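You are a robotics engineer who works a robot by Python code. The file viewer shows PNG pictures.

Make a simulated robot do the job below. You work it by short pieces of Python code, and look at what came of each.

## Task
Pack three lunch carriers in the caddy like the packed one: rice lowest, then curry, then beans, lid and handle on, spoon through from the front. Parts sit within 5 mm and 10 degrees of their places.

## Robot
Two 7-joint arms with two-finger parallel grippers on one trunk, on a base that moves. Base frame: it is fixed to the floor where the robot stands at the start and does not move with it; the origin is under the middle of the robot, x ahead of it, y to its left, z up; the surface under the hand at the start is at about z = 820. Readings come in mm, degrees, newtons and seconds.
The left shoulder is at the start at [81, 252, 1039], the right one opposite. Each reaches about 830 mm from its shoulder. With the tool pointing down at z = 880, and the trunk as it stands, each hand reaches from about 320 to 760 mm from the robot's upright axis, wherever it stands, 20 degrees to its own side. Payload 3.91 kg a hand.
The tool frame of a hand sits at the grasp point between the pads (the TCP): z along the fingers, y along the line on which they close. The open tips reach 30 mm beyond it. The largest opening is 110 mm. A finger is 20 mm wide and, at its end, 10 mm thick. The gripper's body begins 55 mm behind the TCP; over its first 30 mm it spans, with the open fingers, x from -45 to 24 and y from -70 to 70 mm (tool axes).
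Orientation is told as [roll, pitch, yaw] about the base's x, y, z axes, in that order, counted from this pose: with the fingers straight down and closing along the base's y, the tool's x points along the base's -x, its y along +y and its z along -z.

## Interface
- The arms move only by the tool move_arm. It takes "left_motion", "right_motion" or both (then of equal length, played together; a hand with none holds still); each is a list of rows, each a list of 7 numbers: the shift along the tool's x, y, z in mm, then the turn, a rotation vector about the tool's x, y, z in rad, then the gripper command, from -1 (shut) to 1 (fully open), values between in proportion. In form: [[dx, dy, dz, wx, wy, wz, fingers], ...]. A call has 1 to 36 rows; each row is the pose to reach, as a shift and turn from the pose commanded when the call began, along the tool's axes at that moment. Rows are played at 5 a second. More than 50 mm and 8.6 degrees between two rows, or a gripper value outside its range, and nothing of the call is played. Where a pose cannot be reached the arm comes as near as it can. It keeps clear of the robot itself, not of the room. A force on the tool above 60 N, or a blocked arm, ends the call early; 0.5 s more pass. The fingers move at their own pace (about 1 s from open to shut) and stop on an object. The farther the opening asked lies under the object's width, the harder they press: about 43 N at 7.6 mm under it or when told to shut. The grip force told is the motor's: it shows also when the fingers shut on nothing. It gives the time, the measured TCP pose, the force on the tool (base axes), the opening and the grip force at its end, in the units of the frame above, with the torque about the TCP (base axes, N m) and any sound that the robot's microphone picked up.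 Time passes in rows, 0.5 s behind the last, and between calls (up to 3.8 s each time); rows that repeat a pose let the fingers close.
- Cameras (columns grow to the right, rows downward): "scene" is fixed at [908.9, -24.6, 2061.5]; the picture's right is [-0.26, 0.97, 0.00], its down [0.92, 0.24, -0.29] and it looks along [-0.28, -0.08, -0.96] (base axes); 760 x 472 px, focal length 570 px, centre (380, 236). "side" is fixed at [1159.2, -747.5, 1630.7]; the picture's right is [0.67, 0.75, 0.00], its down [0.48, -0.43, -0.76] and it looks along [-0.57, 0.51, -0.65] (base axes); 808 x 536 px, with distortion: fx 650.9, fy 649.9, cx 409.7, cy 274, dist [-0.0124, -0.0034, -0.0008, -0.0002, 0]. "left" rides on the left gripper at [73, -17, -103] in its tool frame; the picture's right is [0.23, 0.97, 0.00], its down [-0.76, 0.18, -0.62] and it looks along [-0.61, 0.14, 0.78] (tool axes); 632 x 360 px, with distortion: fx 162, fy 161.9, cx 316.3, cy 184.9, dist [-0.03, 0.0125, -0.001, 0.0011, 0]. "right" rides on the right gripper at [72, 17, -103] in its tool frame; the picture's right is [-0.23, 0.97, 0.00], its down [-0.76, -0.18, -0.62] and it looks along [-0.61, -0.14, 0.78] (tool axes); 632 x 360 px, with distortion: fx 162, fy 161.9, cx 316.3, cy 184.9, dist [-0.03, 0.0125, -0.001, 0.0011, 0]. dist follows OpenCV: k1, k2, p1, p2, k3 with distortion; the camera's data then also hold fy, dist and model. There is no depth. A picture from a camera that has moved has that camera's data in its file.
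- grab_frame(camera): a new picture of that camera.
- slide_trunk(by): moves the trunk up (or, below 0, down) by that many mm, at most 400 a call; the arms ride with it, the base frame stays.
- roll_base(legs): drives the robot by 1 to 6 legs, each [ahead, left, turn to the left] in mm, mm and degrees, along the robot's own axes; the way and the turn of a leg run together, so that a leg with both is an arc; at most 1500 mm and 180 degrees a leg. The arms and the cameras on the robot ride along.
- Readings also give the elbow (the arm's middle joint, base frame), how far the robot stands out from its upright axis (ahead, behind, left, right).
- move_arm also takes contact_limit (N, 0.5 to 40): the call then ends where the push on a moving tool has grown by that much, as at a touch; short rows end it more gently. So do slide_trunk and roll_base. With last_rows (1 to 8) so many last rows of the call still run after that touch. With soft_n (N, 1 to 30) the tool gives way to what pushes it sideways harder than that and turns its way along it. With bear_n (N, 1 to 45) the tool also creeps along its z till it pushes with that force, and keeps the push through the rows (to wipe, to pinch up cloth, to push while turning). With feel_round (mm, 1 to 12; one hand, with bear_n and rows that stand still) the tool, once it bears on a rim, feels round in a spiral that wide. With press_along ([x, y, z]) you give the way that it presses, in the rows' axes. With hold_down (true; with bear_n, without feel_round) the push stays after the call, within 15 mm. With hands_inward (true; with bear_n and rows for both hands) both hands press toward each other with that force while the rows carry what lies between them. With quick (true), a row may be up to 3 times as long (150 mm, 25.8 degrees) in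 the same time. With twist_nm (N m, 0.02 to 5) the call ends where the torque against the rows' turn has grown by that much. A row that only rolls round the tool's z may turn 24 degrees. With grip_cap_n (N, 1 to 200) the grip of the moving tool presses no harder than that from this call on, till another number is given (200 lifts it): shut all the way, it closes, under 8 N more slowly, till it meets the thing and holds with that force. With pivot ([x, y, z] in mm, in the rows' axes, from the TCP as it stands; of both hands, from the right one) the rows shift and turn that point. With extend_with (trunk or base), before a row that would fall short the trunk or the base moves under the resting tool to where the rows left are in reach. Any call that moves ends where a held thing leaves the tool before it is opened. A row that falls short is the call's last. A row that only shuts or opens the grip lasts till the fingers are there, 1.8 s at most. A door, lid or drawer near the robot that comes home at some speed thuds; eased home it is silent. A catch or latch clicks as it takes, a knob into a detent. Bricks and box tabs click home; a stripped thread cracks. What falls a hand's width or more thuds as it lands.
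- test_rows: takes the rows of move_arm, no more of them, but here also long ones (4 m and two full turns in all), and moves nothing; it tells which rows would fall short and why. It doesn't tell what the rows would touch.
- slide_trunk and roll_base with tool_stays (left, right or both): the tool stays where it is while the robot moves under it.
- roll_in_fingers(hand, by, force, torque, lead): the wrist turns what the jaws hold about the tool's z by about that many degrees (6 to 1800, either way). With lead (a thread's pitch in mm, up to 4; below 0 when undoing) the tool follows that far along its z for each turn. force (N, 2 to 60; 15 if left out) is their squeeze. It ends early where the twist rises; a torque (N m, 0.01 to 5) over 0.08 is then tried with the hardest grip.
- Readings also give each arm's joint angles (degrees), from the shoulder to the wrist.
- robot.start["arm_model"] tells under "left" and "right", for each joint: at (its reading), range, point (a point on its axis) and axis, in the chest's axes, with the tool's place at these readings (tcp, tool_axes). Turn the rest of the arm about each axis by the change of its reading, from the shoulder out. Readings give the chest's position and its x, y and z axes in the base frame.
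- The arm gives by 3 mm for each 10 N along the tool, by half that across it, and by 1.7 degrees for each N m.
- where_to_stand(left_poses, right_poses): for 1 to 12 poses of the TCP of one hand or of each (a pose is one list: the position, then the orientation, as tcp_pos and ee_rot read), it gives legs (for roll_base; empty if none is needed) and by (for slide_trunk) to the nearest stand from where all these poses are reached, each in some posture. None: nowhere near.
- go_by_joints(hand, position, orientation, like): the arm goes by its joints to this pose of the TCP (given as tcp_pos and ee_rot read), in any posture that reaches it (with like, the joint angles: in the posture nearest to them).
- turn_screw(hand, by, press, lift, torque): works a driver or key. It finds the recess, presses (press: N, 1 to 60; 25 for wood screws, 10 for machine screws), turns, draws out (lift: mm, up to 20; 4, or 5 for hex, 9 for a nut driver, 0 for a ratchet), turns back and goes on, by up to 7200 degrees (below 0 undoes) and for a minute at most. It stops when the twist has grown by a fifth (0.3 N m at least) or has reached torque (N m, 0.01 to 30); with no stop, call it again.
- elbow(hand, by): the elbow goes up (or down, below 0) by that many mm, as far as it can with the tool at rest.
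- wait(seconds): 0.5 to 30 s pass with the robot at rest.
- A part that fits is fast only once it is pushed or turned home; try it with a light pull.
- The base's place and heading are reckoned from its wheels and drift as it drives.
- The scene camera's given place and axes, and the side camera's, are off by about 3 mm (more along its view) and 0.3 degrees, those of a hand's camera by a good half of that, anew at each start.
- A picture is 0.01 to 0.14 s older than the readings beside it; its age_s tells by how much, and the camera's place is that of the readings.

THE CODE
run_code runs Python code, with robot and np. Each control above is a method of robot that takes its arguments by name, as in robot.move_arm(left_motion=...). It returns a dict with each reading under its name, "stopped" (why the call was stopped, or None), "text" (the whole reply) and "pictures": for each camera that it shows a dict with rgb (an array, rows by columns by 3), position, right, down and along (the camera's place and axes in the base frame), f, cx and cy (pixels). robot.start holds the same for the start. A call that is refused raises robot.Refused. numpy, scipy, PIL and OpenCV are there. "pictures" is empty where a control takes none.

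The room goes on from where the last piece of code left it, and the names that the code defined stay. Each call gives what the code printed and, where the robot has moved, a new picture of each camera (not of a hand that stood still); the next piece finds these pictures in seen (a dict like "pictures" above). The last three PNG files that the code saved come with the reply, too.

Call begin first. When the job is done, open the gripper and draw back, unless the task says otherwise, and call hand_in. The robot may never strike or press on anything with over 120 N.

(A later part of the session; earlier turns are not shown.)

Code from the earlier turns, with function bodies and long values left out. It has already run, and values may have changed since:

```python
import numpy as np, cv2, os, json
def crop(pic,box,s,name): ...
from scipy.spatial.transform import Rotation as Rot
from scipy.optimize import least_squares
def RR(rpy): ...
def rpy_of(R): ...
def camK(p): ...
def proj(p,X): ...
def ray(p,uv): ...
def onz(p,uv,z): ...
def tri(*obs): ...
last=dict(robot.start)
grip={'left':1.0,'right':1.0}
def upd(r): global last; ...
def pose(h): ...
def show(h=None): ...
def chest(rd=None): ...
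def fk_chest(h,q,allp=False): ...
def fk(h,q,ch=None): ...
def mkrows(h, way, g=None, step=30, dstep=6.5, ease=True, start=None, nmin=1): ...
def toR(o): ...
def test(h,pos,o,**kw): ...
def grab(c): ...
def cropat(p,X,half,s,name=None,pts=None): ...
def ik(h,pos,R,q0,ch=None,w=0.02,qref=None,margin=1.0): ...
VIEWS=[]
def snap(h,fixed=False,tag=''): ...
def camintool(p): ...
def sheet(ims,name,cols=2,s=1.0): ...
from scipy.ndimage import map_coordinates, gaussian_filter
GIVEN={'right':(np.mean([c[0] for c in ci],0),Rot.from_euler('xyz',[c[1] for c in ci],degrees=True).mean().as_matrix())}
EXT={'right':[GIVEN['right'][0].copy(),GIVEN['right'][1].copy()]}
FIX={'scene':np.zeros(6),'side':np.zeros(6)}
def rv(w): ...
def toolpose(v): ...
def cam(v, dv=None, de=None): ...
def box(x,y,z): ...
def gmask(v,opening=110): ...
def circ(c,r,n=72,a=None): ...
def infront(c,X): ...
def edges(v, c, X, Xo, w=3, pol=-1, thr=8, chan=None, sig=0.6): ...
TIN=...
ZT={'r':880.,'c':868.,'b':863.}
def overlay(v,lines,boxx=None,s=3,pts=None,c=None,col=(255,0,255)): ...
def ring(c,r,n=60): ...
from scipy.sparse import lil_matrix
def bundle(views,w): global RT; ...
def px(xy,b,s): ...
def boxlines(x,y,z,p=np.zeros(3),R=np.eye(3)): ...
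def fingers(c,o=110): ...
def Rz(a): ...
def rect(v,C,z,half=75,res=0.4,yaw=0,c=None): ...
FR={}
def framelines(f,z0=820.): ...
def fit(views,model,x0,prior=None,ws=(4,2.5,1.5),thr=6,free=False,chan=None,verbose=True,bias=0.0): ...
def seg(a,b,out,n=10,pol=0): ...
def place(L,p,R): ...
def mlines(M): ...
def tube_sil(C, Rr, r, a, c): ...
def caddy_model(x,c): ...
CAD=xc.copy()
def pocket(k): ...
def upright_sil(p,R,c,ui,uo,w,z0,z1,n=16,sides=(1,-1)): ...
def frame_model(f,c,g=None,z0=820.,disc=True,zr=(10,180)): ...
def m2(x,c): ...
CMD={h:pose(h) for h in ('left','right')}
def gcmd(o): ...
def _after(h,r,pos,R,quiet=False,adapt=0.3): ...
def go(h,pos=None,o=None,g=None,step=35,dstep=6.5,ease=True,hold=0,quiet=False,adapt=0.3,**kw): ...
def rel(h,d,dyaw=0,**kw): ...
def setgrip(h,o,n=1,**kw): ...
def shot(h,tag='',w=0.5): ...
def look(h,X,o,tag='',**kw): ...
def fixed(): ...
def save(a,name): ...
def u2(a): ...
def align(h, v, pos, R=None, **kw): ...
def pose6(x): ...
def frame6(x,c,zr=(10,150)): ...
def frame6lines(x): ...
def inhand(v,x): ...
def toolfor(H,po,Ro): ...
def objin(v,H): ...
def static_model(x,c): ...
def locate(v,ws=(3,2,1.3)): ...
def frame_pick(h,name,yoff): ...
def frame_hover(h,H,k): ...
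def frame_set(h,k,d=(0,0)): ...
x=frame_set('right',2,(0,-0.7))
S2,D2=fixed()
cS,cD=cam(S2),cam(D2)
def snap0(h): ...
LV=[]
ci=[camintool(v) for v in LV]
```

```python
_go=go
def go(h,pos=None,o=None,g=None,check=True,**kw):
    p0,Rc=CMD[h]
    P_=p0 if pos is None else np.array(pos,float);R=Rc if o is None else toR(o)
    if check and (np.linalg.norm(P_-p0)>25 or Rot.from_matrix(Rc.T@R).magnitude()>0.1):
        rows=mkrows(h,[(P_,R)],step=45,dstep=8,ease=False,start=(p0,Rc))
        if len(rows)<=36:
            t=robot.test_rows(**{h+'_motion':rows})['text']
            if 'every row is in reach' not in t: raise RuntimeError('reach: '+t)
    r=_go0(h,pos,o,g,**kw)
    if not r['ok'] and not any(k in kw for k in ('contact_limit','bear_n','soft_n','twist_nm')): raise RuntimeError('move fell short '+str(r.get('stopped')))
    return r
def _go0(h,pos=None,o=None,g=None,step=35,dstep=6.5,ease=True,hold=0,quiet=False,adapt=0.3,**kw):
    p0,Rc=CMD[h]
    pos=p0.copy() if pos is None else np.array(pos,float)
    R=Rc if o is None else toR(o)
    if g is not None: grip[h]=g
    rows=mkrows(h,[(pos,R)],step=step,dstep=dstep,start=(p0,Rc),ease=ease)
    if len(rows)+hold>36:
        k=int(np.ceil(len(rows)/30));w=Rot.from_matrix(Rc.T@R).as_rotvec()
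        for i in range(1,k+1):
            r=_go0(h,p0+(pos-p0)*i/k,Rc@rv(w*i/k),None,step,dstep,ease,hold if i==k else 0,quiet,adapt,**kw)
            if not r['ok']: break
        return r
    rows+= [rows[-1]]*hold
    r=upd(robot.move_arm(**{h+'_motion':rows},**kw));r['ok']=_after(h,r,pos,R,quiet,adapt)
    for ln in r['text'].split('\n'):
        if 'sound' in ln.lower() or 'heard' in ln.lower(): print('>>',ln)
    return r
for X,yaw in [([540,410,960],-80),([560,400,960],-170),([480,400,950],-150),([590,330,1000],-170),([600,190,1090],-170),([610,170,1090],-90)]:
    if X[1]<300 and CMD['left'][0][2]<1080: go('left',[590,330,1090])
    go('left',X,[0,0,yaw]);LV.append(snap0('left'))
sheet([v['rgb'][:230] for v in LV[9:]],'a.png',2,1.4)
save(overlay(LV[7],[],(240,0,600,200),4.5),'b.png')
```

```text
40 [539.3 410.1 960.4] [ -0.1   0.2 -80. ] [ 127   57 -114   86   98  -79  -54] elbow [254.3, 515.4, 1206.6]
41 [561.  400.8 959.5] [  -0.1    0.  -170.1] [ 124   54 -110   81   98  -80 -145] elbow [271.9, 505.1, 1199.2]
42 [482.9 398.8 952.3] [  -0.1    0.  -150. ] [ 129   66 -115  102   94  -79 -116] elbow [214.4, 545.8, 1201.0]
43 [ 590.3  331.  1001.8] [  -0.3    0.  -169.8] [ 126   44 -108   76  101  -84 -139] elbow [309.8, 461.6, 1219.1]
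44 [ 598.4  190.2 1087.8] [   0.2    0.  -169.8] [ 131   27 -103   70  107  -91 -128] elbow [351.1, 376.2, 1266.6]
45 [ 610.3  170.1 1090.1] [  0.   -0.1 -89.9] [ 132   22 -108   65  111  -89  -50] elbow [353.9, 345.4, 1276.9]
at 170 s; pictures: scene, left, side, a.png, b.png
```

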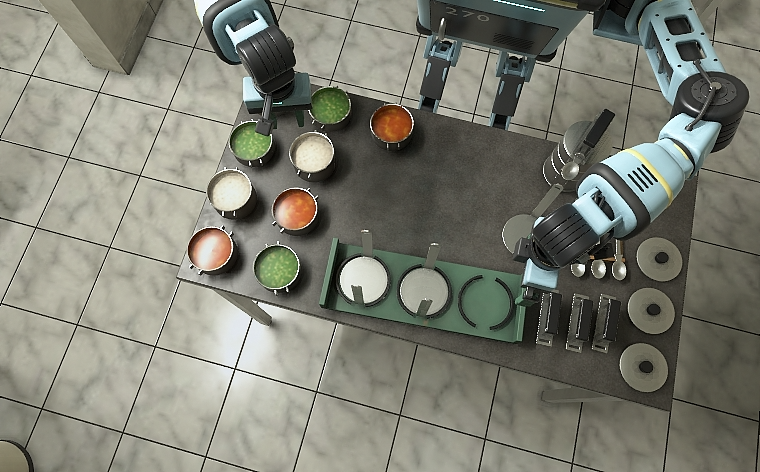

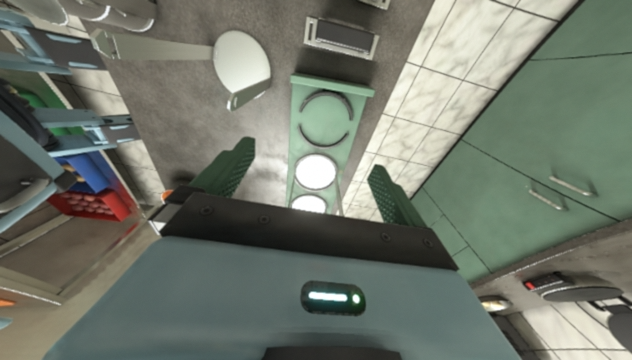

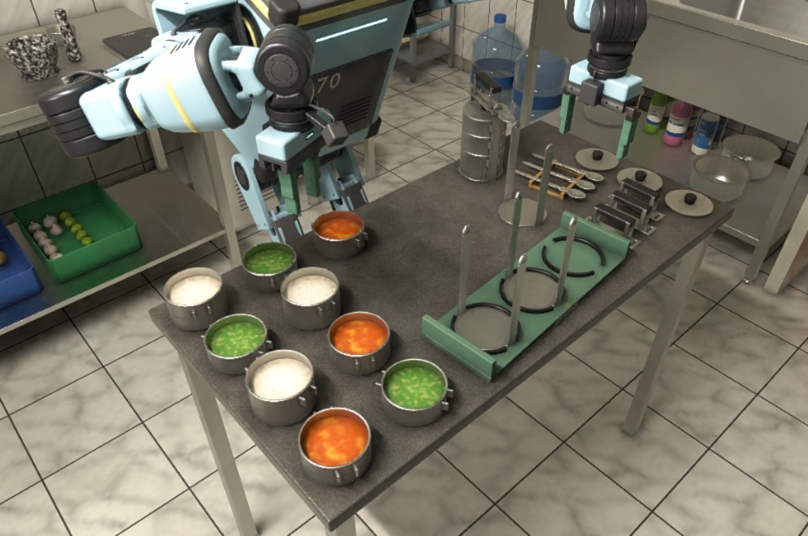

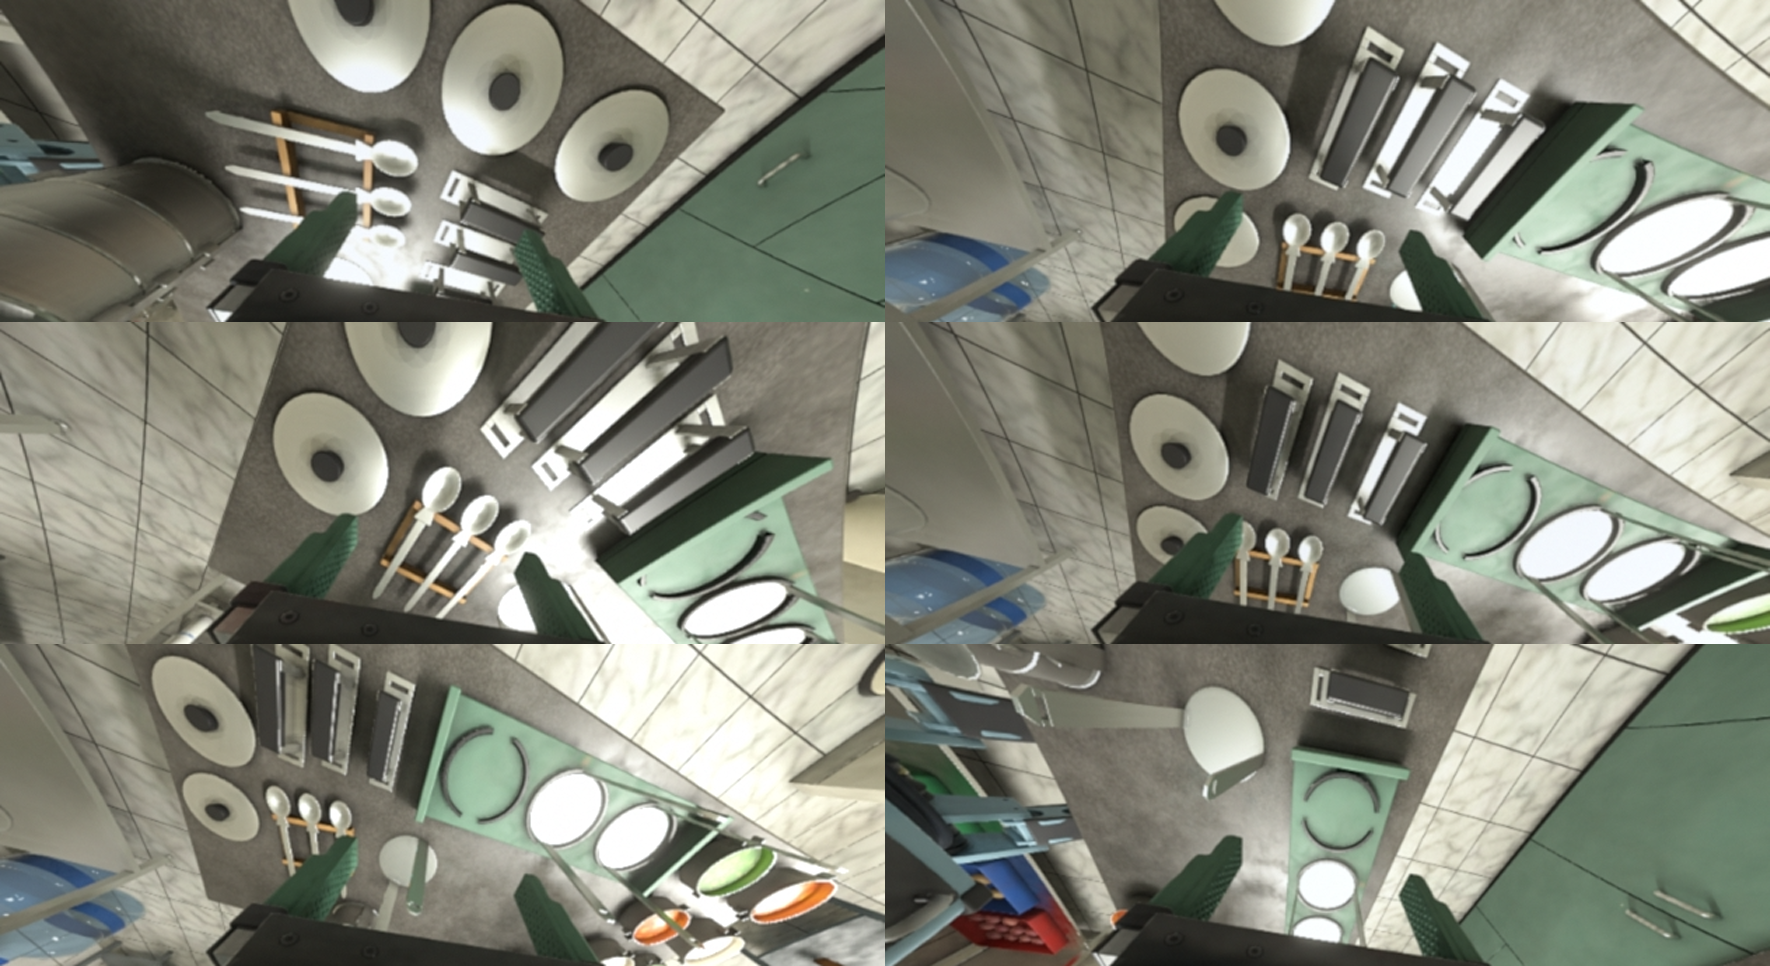

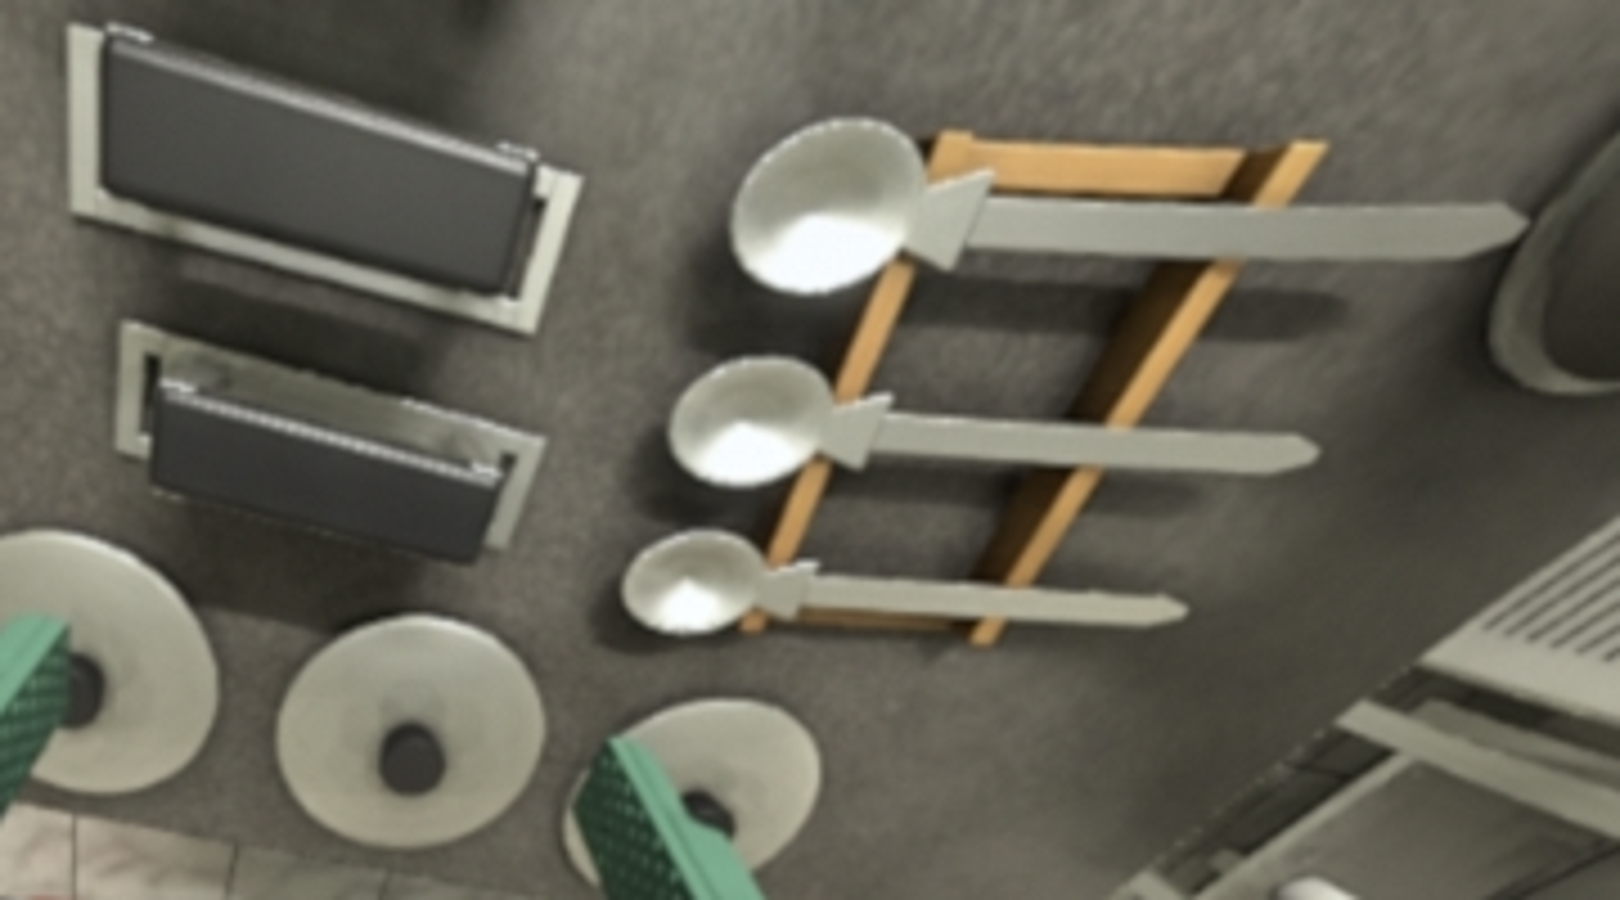

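```python
def bfit(views,model,x0,prior,ext=None,ws=(4,2.5,1.5),thr=6,chan=None,verbose=True):
    x=np.array(x0,float);nx=len(x);x00=x.copy();nv=len(views)
    for w in ws:
        base=[cam(v) for v in views];obs=[[] for v in views]
        for vi,v in enumerate(views):
            for li,(X,Xo,pol) in enumerate(model(x,base[vi])):
                idx,uv,n=edges(v,base[vi],X,Xo,w=w,pol=pol,thr=thr,chan=chan)
                if len(idx)>1: obs[vi].append((li,idx,uv,n))
        if ext:
            t0=EXT[ext][0]-GIVEN[ext][0];r0=np.degrees(Rot.from_matrix(EXT[ext][1]@GIVEN[ext][1].T).as_rotvec())
        UV=[np.concatenate([o[2] for o in oo]) if oo else None for oo in obs];N=[np.concatenate([o[3] for o in oo]) if oo else None for oo in obs]
        def f(y):
            res=[];de=y[nx:nx+6]
            for vi,v in enumerate(views):
                dv=y[nx+6+6*vi:nx+12+6*vi]
                if obs[vi]:
                    c=base[vi] if v['cam'] in FIX else cam(v,dv,de if v['cam']==ext else None)
                    M=model(y[:nx],base[vi]);X=np.concatenate([M[o[0]][0][o[1]] for o in obs[vi]])
                    e=((proj(c,X)-UV[vi])*N[vi]).sum(1)/0.4
                    res.append(np.sign(e)*np.sqrt(np.log1p(e*e))*0.6)
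                res.append(dv/[.7,.7,.7,.12,.12,.12])
            res.append((y[:nx]-x00)/np.array(prior,float))
            res.append(np.r_[(de[:3]+t0)/2,(de[3:]+r0)/.3] if ext else de)
            return np.concatenate(res)
        y0=np.concatenate([x,np.zeros(6)]+[v.get('dv',np.zeros(6)) for v in views])
        m=len(f(y0));Sp=lil_matrix((m,len(y0)),dtype=int);Sp[:,:nx+6]=1;k=0
        for vi in range(nv):
            n=(len(UV[vi]) if obs[vi] else 0)+6;Sp[k:k+n,nx+6+6*vi:nx+12+6*vi]=1;k+=n
        from scipy.optimize._numdiff import approx_derivative,group_columns
        grp=group_columns(Sp)
        s=least_squares(f,y0,jac=lambda y:approx_derivative(f,y,method='2-point',abs_step=1e-4,sparsity=(Sp,grp)).toarray(),max_nfev=8);x=s.x[:nx]
        if ext:
            de=s.x[nx:nx+6];EXT[ext]=[EXT[ext][0]+de[:3],rv(np.radians(de[3:]))@EXT[ext][1]]
        for vi,v in enumerate(views):
            if v['cam'] not in FIX: v['dv']=s.x[nx+6+6*vi:nx+12+6*vi]
        if verbose: print('w',w,'q %.2f'%(2*s.cost/m),m,x,(EXT[ext][0],de[3:]+r0) if ext else '')
    return x
def lidrims(x): 
    return [(circ([x[2*i],x[2*i+1],x[6]],x[7],48),circ([x[2*i],x[2*i+1],x[6]],x[7]+1,48),-1) for i in range(3)]
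cS=cam(S2)
L0=onz(cS,[(659.5,258.8),(651,310.5),(643.5,367)],823);print(L0)
def lm(x,c):
    L=lidrims(x)
    if c['position'][1]<380:
        M=caddy_model(CAD,c);L+=M[8:]+frame_model(FR['f3'],c)
    return L
xl=bfit(LV[1:5]+LV[7:]+[S2,D2],lm,[*L0[:,:2].ravel(),823,51],[5]*6+[4,3],ext='left',ws=(5,3,2,1.5))
print(np.array([v['dv'] for v in LV[1:5]+LV[7:]]))
sheet([overlay(v,mlines(lm(xl,cam(v)))+fingers(cam(v)),(130,0,532,230),2.2) for v in (LV[1],LV[8],LV[9],LV[13])],'a.png')
```

```text
[[438.72 499.08 823.  ]
 [560.16 495.25 823.  ]
 [684.77 494.95 823.  ]]
w 5 q 0.27 3025 [437.78 497.63 558.99 494.16 684.34 493.9  823.04  50.84] (array([  74.96,  -16.38, -103.46]), array([-0.01,  0.15,  0.05]))
w 3 q 0.23 3065 [437.92 497.55 559.04 494.13 684.4  493.9  823.13  50.91] (array([  75.04,  -16.64, -103.32]), array([-0.05,  0.13,  0.03]))
w 2 q 0.19 3004 [437.91 497.57 559.01 494.13 684.37 493.93 823.08  50.9 ] (array([  75.12,  -16.67, -103.2 ]), array([-0.05,  0.11,  0.03]))
w 1.5 q 0.16 2924 [437.89 497.57 558.97 494.15 684.29 493.96 823.04  50.89] (array([  75.14,  -16.66, -103.05]), array([-0.04,  0.11,  0.02]))
[[ 0.15  0.71  0.57 -0.14 -0.12 -0.04]
 [ 1.02  0.62 -0.06 -0.   -0.16  0.01]
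 [-0.24  0.63 -0.2  -0.01  0.02 -0.03]
 [ 0.27  0.68 -0.32  0.02 -0.03 -0.08]
 [ 0.95  1.12  0.32  0.06 -0.08 -0.03]
 [ 0.44  1.42 -0.71  0.05 -0.04  0.05]
 [ 1.    0.25 -0.38 -0.02 -0.04 -0.01]
 [ 0.49  0.14  0.06 -0.   -0.03  0.04]
 [ 0.36  0.83 -0.55  0.02 -0.05  0.  ]
 [ 1.59  0.6  -0.43 -0.02 -0.13  0.09]
 [ 0.63  0.42  0.74 -0.08 -0.12  0.03]
 [ 0.37  0.25  0.87 -0.01 -0.13 -0.02]]
at 170 s; pictures: a.png
```

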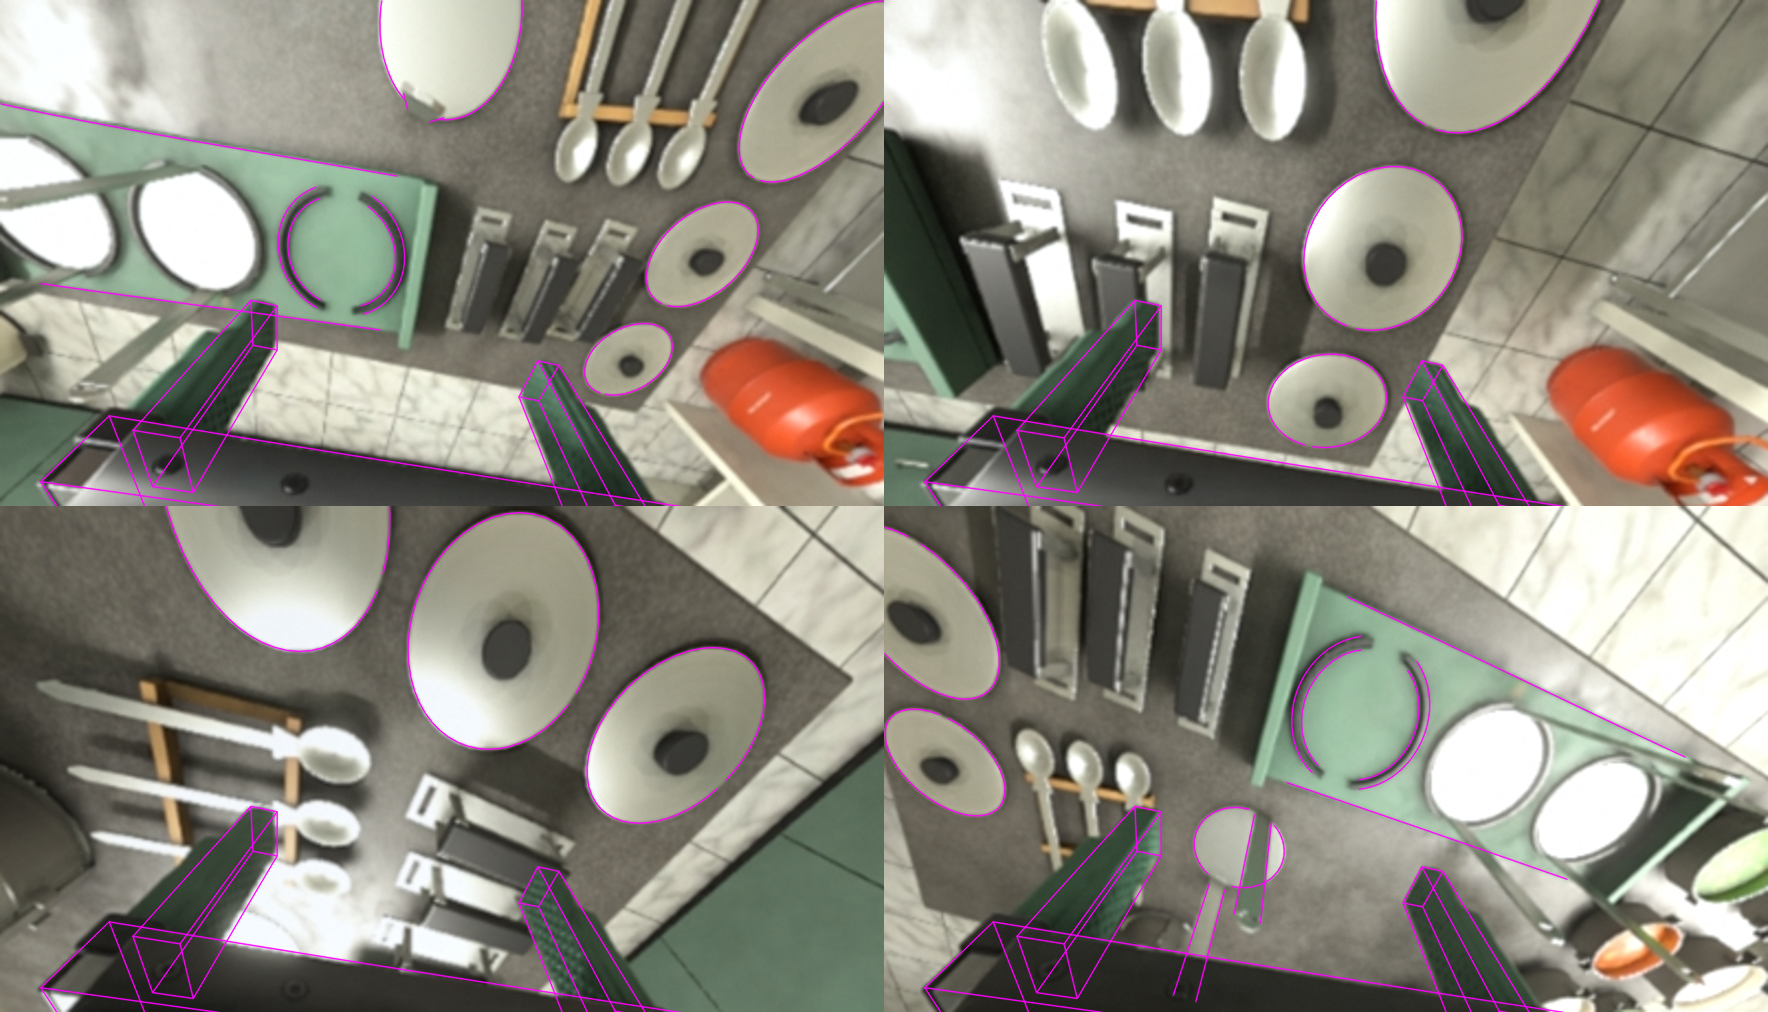

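```python
LID={'l1':list(xl[0:2]),'l2':list(xl[2:4]),'l3':list(xl[4:6])};LZ,LR=xl[6],xl[7]
g3=pocket(3)+53.5*u2(CAD[2]);print(g3)
for z in (1052,1016): print(test('left',[*g3,z],[0,0,CAD[2]-90]))
print(last['chest position'],last['trunk travel left (down, up)'])
print(robot.where_to_stand(left_poses=[[*g3,1052,0,0,-85.5],[*g3,1016,0,0,-85.5]])['text'])
for name,X,o in [('spoon p1',[860,-113,1045],[0,0,4.5]),('spoon p1 pitched',[850,-114,1045],[0,-30,4.5]),('spoon p2',[850,21,1045],[0,0,4.5]),('spoon p3',[840,156,1045],[0,0,4.5])]:
    print(name,robot.where_to_stand(left_poses=[X+o])['text'])
```

```text
[690.34 144.18]
left hand would fall short: row 3 (row 3: the arm is stretched; short by 9.0 mm and 0.0 degrees; the last pose is in reach with the trunk moved by -50.0 mm; with extend_with the robot looks for a place from which the rows are in reach)
left hand would fall short: row 3 (row 3: the arm is stretched; short by 7.0 mm and 0.0 degrees; the last pose is in reach with the trunk moved by -50.0 mm; with extend_with the robot looks for a place from which the rows are in reach)
[33.7, -0.5, 1184.2] [-434.0, 80.0]
legs: [[150.0, 0.0, 0.0]]
by: 0.0
spoon p1 legs: [[450.0, -750.0, 0.0], [0.0, 0.0, -15.0]]
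by: 0.0
spoon p1 pitched legs: [[75.0, -150.0, 0.0], [0.0, 0.0, -30.0]]
by: 0.0
spoon p2 legs: [[1050.0, 0.0, 0.0]]
by: 0.0
spoon p3 legs: [[1050.0, 0.0, 0.0]]
by: 0.0
at 170 s; pictures: scene, side
```

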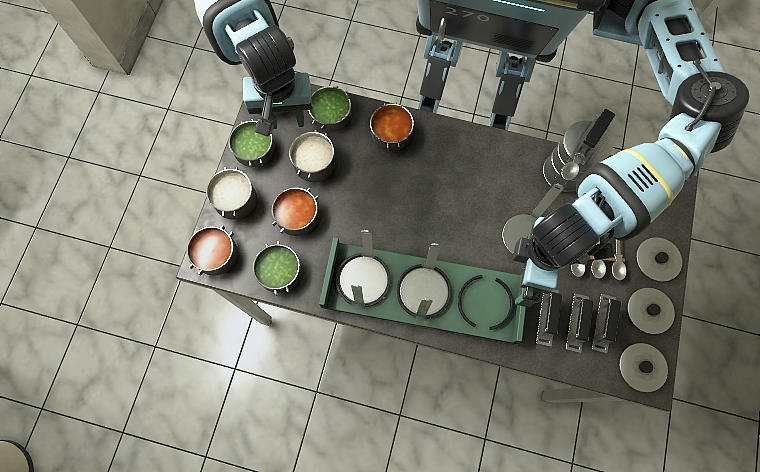

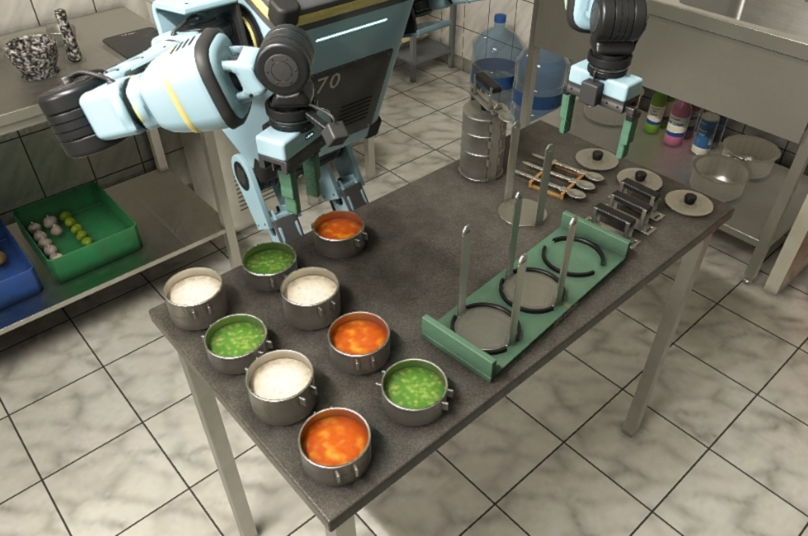

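```python
for i in (24,25,26,29,17): print(i,VIEWS[i]['chest'][0])
sheet([overlay(VIEWS[24],[],(0,0,260,280),3.3),overlay(VIEWS[29],[],(0,0,260,280),3.3)],'a.png')
sheet([overlay(D2,[],(190,60,400,270),4.2),overlay(S2,[],(390,0,600,150),4.2)],'b.png')
```

```text
24 [  41.1   -0.1 1163.3]
25 [  41.1   -0.1 1163.4]
26 [  41.2   -0.1 1163.3]
29 [  40.3    0.9 1164.5]
17 [  40.     0.4 1169.8]
at 170 s; pictures: a.png, b.png
```

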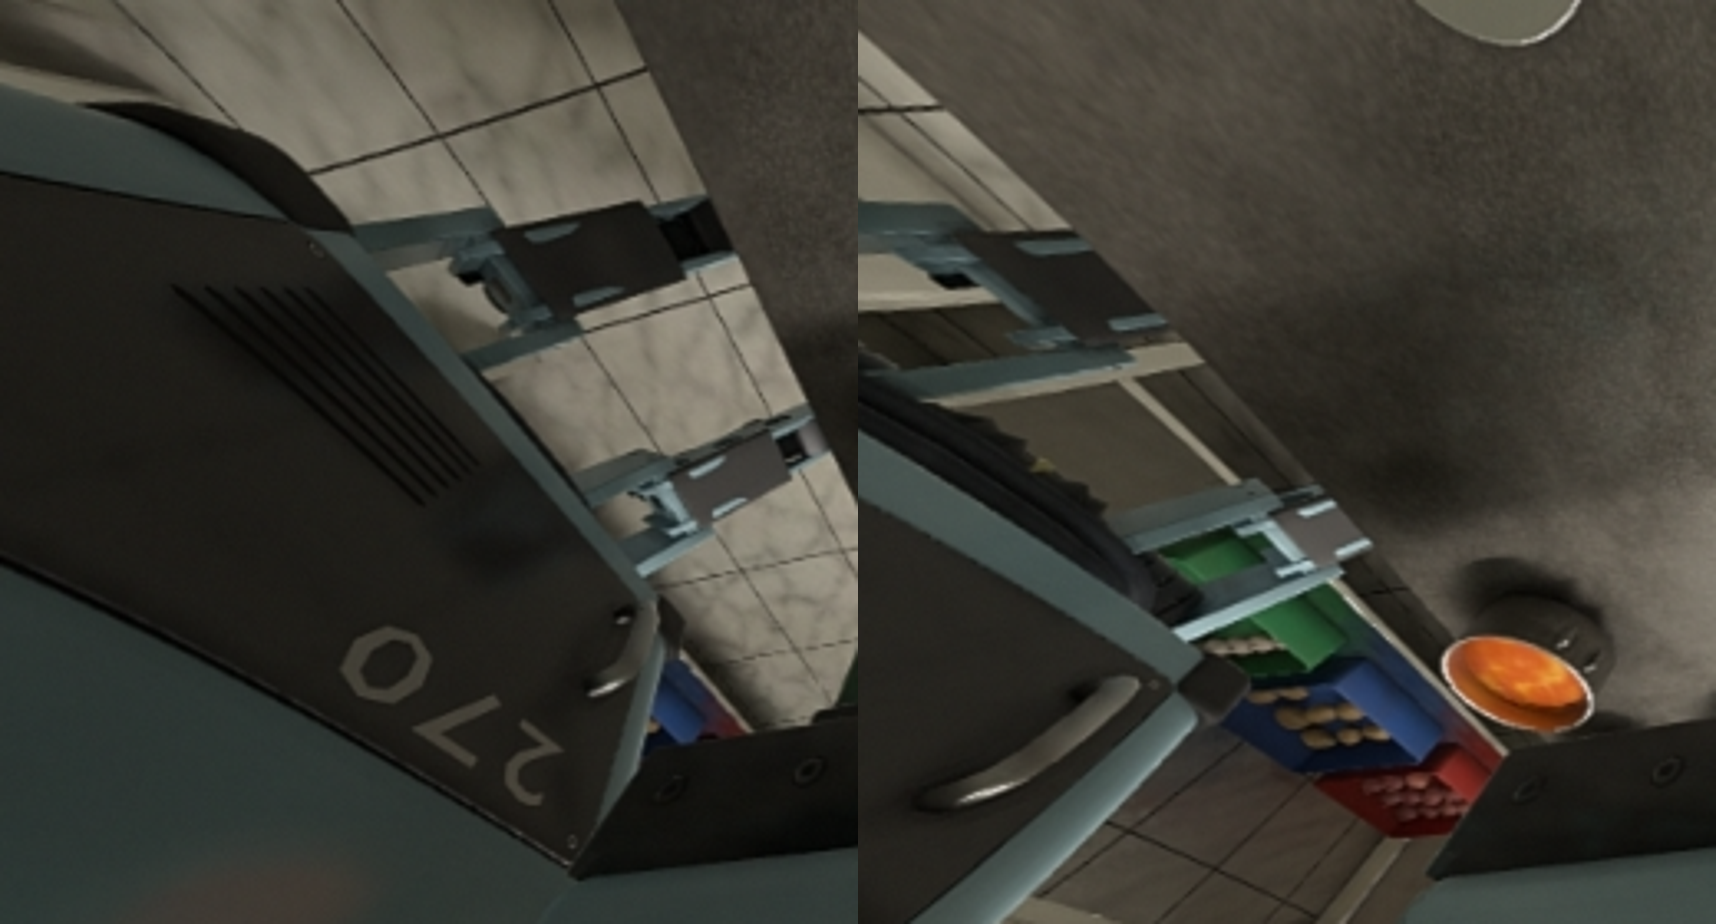

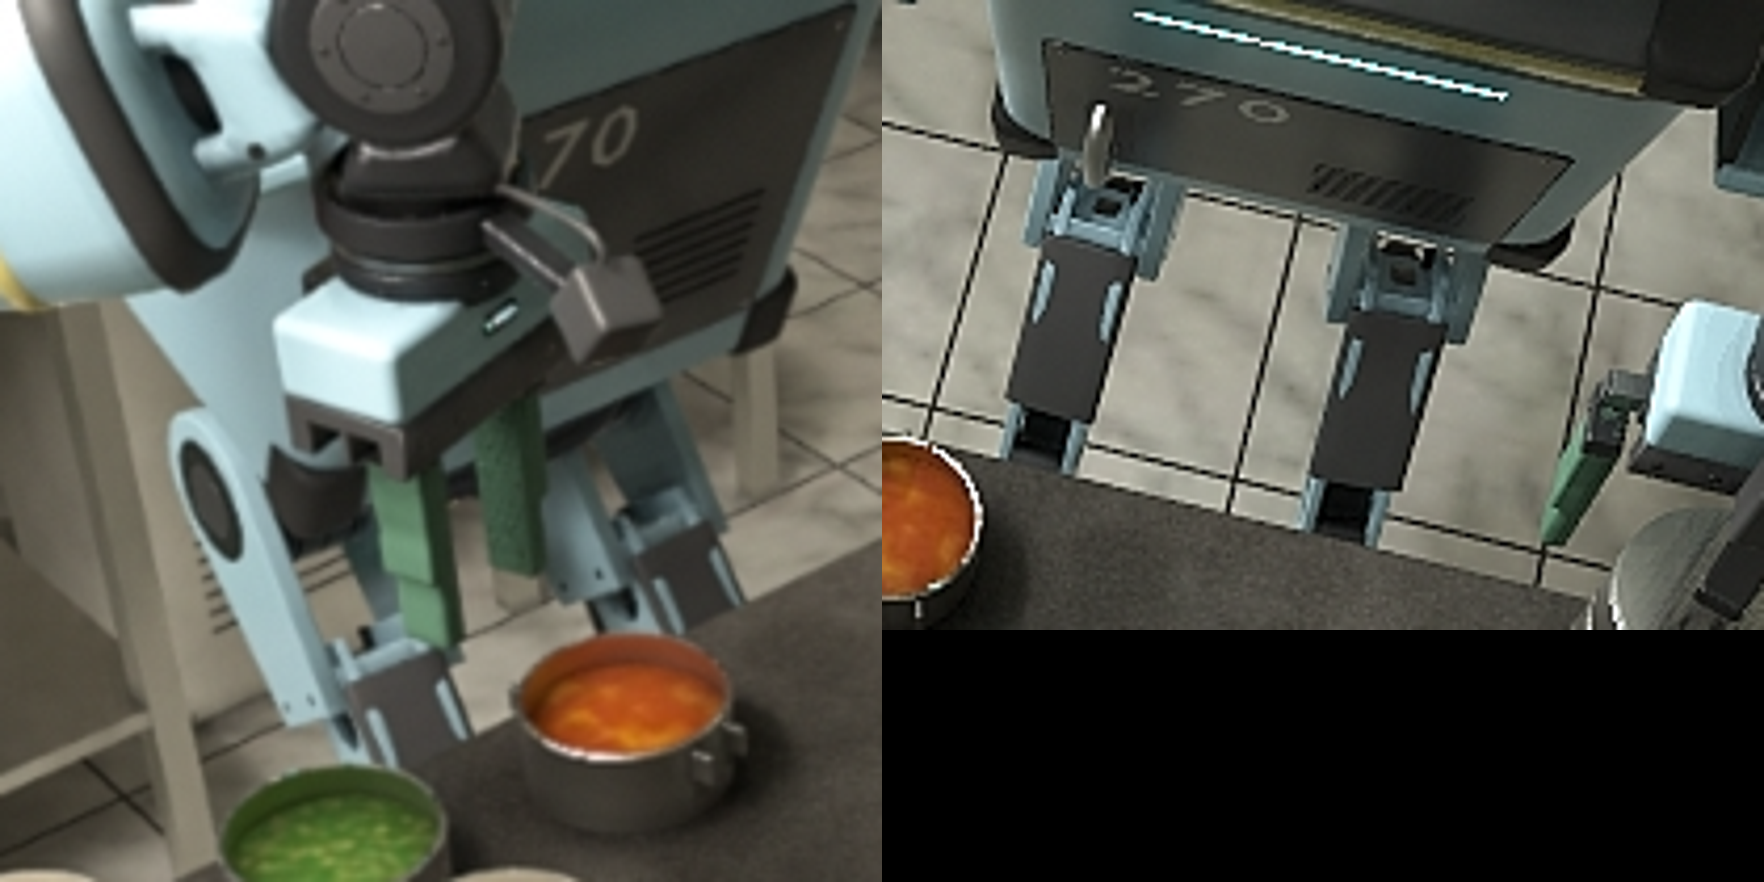

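```python
cS,cD,c24,c29=cam(S2),cam(D2),cam(VIEWS[24]),cam(VIEWS[29])
sS=lambda q:(cS,px(q,(390,0),4.2));sD=lambda q:(cD,px(q,(190,60),4.2));s24=lambda q:(c24,px(q,(0,0),3.3));s29=lambda q:(c29,px((q[0]-858,q[1]),(0,0),3.3))
print('R plate top',tri(sS((158,238)),sD((345,685))),tri(sS((254,255)),sD((438,650))))
print('L plate top',tri(sS((563,322)),sD((712,528)),s24((492,232))))
print('L plate bottom',tri(sS((546,490)),s24((641,200))))
print('L knee at table edge',tri(sS((498,545)),s24((708,197))))
print('panel bottom L',tri(sS((608,242)),sD((752,305)),s24((320,232))))
print('panel top L',tri(sS((688,158)),sD((852,8))))
print('panel top R',tri(sS((160,40)),s24((575,862))))
print('handle',tri(sS((217,110)),s24((597,690)),s29((930,800))),tri(s24((640,630)),s29((1125,690))))
print('bumper R',tri(sD((330,530)),s29((1240,690))))
print('hip',tri(sD((290,722)),sS((146,242))))
print('light strip',tri(sS((252,14)),(cam(D2),(320,52))))
print('table edge',onz(cS,px((100,460),(390,0),4.2),818),onz(cS,px((700,597),(390,0),4.2),818))
```

```text
R plate top (array([ -30.26, -138.47,  687.78]), [1.3, 1.3]) (array([-36.79, -73.02, 679.77]), [1.3, 1.3])
L plate top (array([-40.91, 136.13, 675.18]), [3.2, 3.9, 0.8])
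L plate bottom (array([ 345.37,   84.2 , 1113.66]), [9.3, 9.3])
L knee at table edge (array([217.78, 105.15, 835.5 ]), [2.7, 2.7])
panel bottom L (array([ 27.03, 128.12, 859.91]), [2.2, 1.2, 3.3])
panel top L (array([ 119.1 ,  131.6 , 1065.57]), [0.6, 0.6])
panel top R (array([ 119.1 , -130.73, 1066.27]), [1.1, 1.1])
handle (array([  82.17, -100.79,  973.78]), [1.0, 1.6, 2.4]) (array([  35.84, -117.38,  882.64]), [4.9, 4.9])
bumper R (array([  22.85, -160.19,  833.58]), [2.9, 2.9])
hip (array([ -62.28, -154.26,  645.89]), [9.8, 9.8])
light strip (array([ 169.02,  -85.04, 1159.16]), [0.8, 0.8])
table edge [ 213.68 -124.32  818.  ] [210.41 227.4  818.  ]
at 170 s; pictures: none, as the robot has not moved
```

```python
go('left',[520,380,1150],[0,0,-60])
def gray(v,sig=0.5):
    k=('gg',sig)
    if k not in v: v[k]=gaussian_filter(v['rgb'].astype(float).mean(2),sig)
    return v[k]
def lugscore(v,c,p,R,yaws,minside=0):
    # p,R: rim centre pose; returns score per yaw for lug tops 7 mm under the rim
    g=gray(v);
    if 'mask' not in v: v['mask']=gmask(v)
    xs=np.linspace(52,56.5,5);out=np.zeros((len(yaws),4))
    for li,(sx,sy) in enumerate([(1,1),(1,-1),(-1,1),(-1,-1)]):
        B=np.array([[sx*x,sy*12.9+d,-7] for d in (0,-3.2,3.2) for x in xs])
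        X=np.concatenate([B@Rz(a).T for a in yaws])@R.T+p
        uv=proj(c,X);H_,W_=g.shape
        ok=infront(c,X)&(uv[:,0]>1)&(uv[:,0]<W_-2)&(uv[:,1]>1)&(uv[:,1]<H_-2)
        ok[ok]&=v['mask'][uv[ok,1].round().astype(int),uv[ok,0].round().astype(int)]==0
        # hidden by the tin itself?
        cl=(c['position']-p)@R;Xl=(X-p)@R;Y=Xl+(cl-Xl)*(7/(cl[2]+7));ok&=np.hypot(Y[:,0],Y[:,1])>50.3
        val=map_coordinates(g,[uv[:,1],uv[:,0]],order=3,mode='nearest').reshape(len(yaws),3,5);ok=ok.reshape(len(yaws),3,5).all(1)
        s=val[:,0]-0.5*(val[:,1]+val[:,2])-0.5*np.abs(val[:,1]-val[:,2])
        out[:,li]=(s*ok).sum(1)/5
    return out
TY={}
yaws=np.arange(-50,50.01,0.25)
for k in TIN:
    C=np.array([*TIN[k],ZT[k[0]]]);tot=0;each=[]
    for v in VIEWS[:19]:
        c=cam(v)
        if np.linalg.norm(c['position']-C)<330:
            s=lugscore(v,c,C,np.eye(3),yaws).sum(1);tot=tot+s
            if s.max()>70: each.append(yaws[s.argmax()])
    TY[k]=yaws[tot.argmax()];print(k,TY[k],round(tot.max()),each)
def tinlines(p,R,h=50):
    L=[ring([0,0,0],50)]
    for sx in (1,-1):
        for sy in (1,-1): L+=boxlines([sx*48.5,sx*57.6],[sy*11.5,sy*14.3],[-7,-22])
    return [p+l@R.T for l in L]
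L=sum([tinlines(np.array([*TIN[k],ZT[k[0]]]),Rz(TY[k])) for k in TIN],[])
save(overlay(D2,L,(150,190,470,490),3.5),'a.png')
```

```text
rice1 -15.0 437 [np.float64(-15.0), np.float64(-14.75)]
bean1 -15.0 338 [np.float64(-15.0), np.float64(-14.75)]
cur1 18.5 413 [np.float64(18.75), np.float64(18.25)]
bean2 28.75 2036 [np.float64(28.0), np.float64(29.0), np.float64(29.25), np.float64(28.5), np.float64(28.75), np.float64(29.0), np.float64(28.75), np.float64(28.75)]
rice2 -3.75 1335 [np.float64(-4.0), np.float64(-3.75), np.float64(-4.0), np.float64(-2.75), np.float64(-3.75), np.float64(-3.5), np.float64(-3.75), np.float64(-3.5)]
rice3 16.75 1559 [np.float64(17.0), np.float64(16.75), np.float64(16.75), np.float64(17.25), np.float64(17.0), np.float64(16.5), np.float64(16.75), np.float64(16.75)]
cur2 -28.25 2130 [np.float64(-28.5), np.float64(-28.75), np.float64(-29.0), np.float64(-28.25), np.float64(-27.75), np.float64(-28.5), np.float64(-28.25), np.float64(-27.5), np.float64(-28.25), np.float64(-28.25), np.float64(-28.5)]
cur3 -19.5 856 [np.float64(-19.25), np.float64(-19.5), np.float64(-19.25), np.float64(-19.75), np.float64(-19.5)]
bean3 28.25 1133 [np.float64(28.25), np.float64(28.5), np.float64(29.0), np.float64(28.0), np.float64(28.25), np.float64(28.0)]
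at 173 s; pictures: scene, left, side, a.png
```

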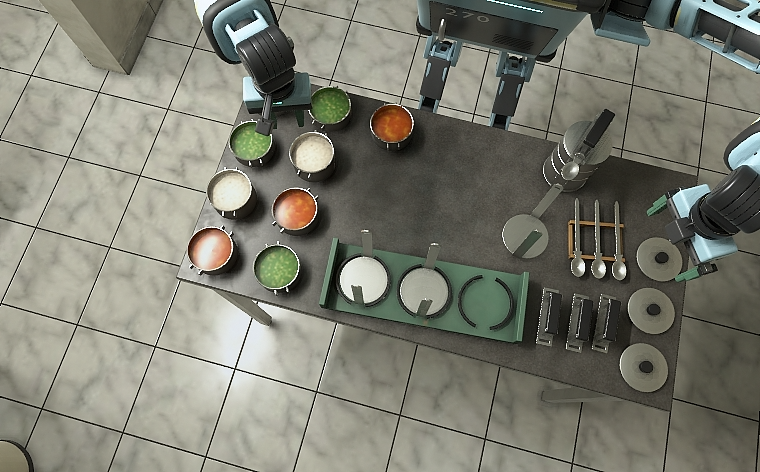

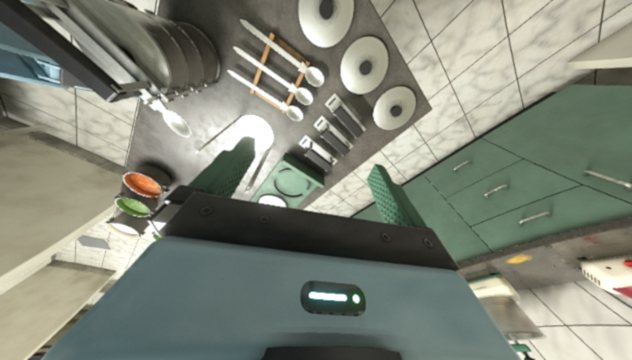

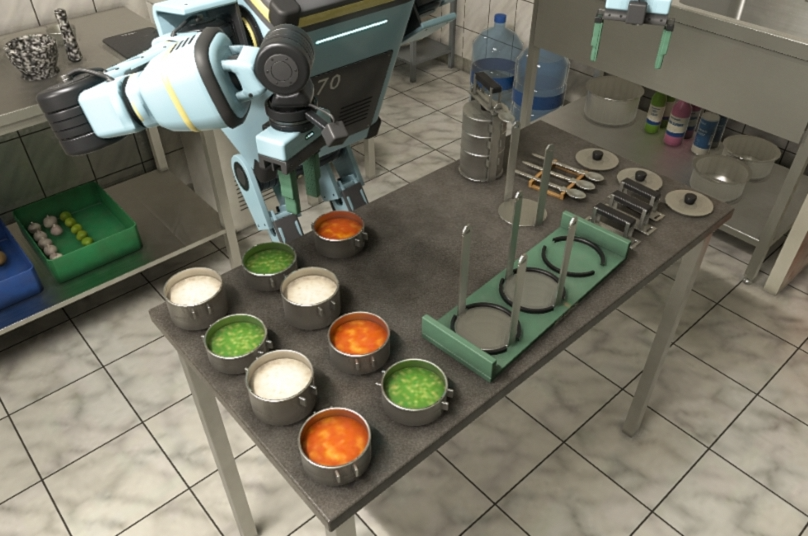

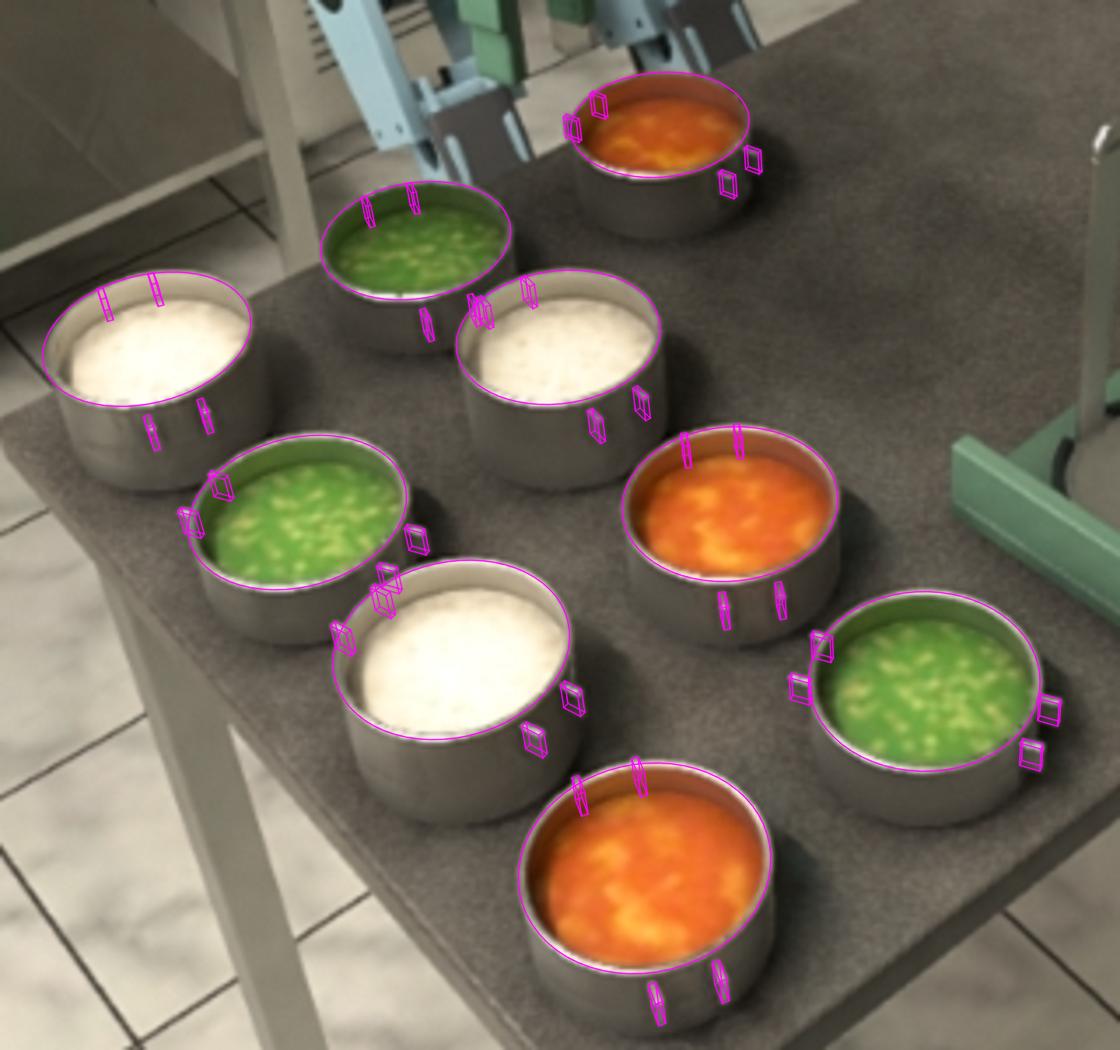

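```python
va=look('right',[600,-230,1090],[0,0,150],g=1.0)
vb=look('right',[660,-130,1080],[0,0,164])
vc=look('right',[620,-40,1085],[0,0,200])
for v in (va,vb,vc): locate(v)
def two(x,c): return frame6(x[:6],c,(15,170))+frame6(x[6:],c,(15,170))
x=fit([va,vb,vc,VIEWS[30],VIEWS[32],VIEWS[44],S2,D2],two,[*pocket(1),834,0,0,CAD[2],*pocket(2),834,0,0,CAD[2]],prior=[2,2,1,1,1,2]*2,ws=(3,2,1.3))
print(pocket(1),pocket(2))
sheet([overlay(v,frame6lines(x[:6])+frame6lines(x[6:]),(130,0,532,230),2.2) for v in (va,vb,vc,VIEWS[32])],'a.png')
```

```text
view 46 [ 599.2  -230.72 1090.15] [ -0.06   0.13 149.82] [121  32 -85  71 -86 101  70] F [0.08 0.14 0.11] open 110.1
view 47 [ 660.47 -128.04 1081.75] [  0.12   0.05 163.9 ] [121   6 -86  37 -89  99  47] F [-0.19  0.13  0.02] open 110.1
view 48 [ 619.55  -41.87 1086.33] [  -0.06    0.2  -159.97] [121   2 -85  47 -88 100  25] F [ 0.44  0.09 -0.11] open 110.1
located dv [-0.16  0.12 -0.22  0.23  0.01  0.06] n 403 q 0.14
located dv [-0.75 -0.16 -1.09  0.21 -0.   -0.01] n 340 q 0.15
located dv [-0.03  0.22  0.44  0.03  0.01  0.05] n 284 q 0.16
fit [ 657.01 -129.06  835.26   -0.54   -0.12    5.21  647.97    4.98  835.17   -0.4    -0.1     4.81] sd [0.13 0.13 0.26 0.09 0.07 0.15 0.12 0.12 0.25 0.09 0.07 0.16] n 1195 q 0.20
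[ 658.03 -129.16] [647.52   5.43]
at 180 s; pictures: scene, right, side, a.png
```

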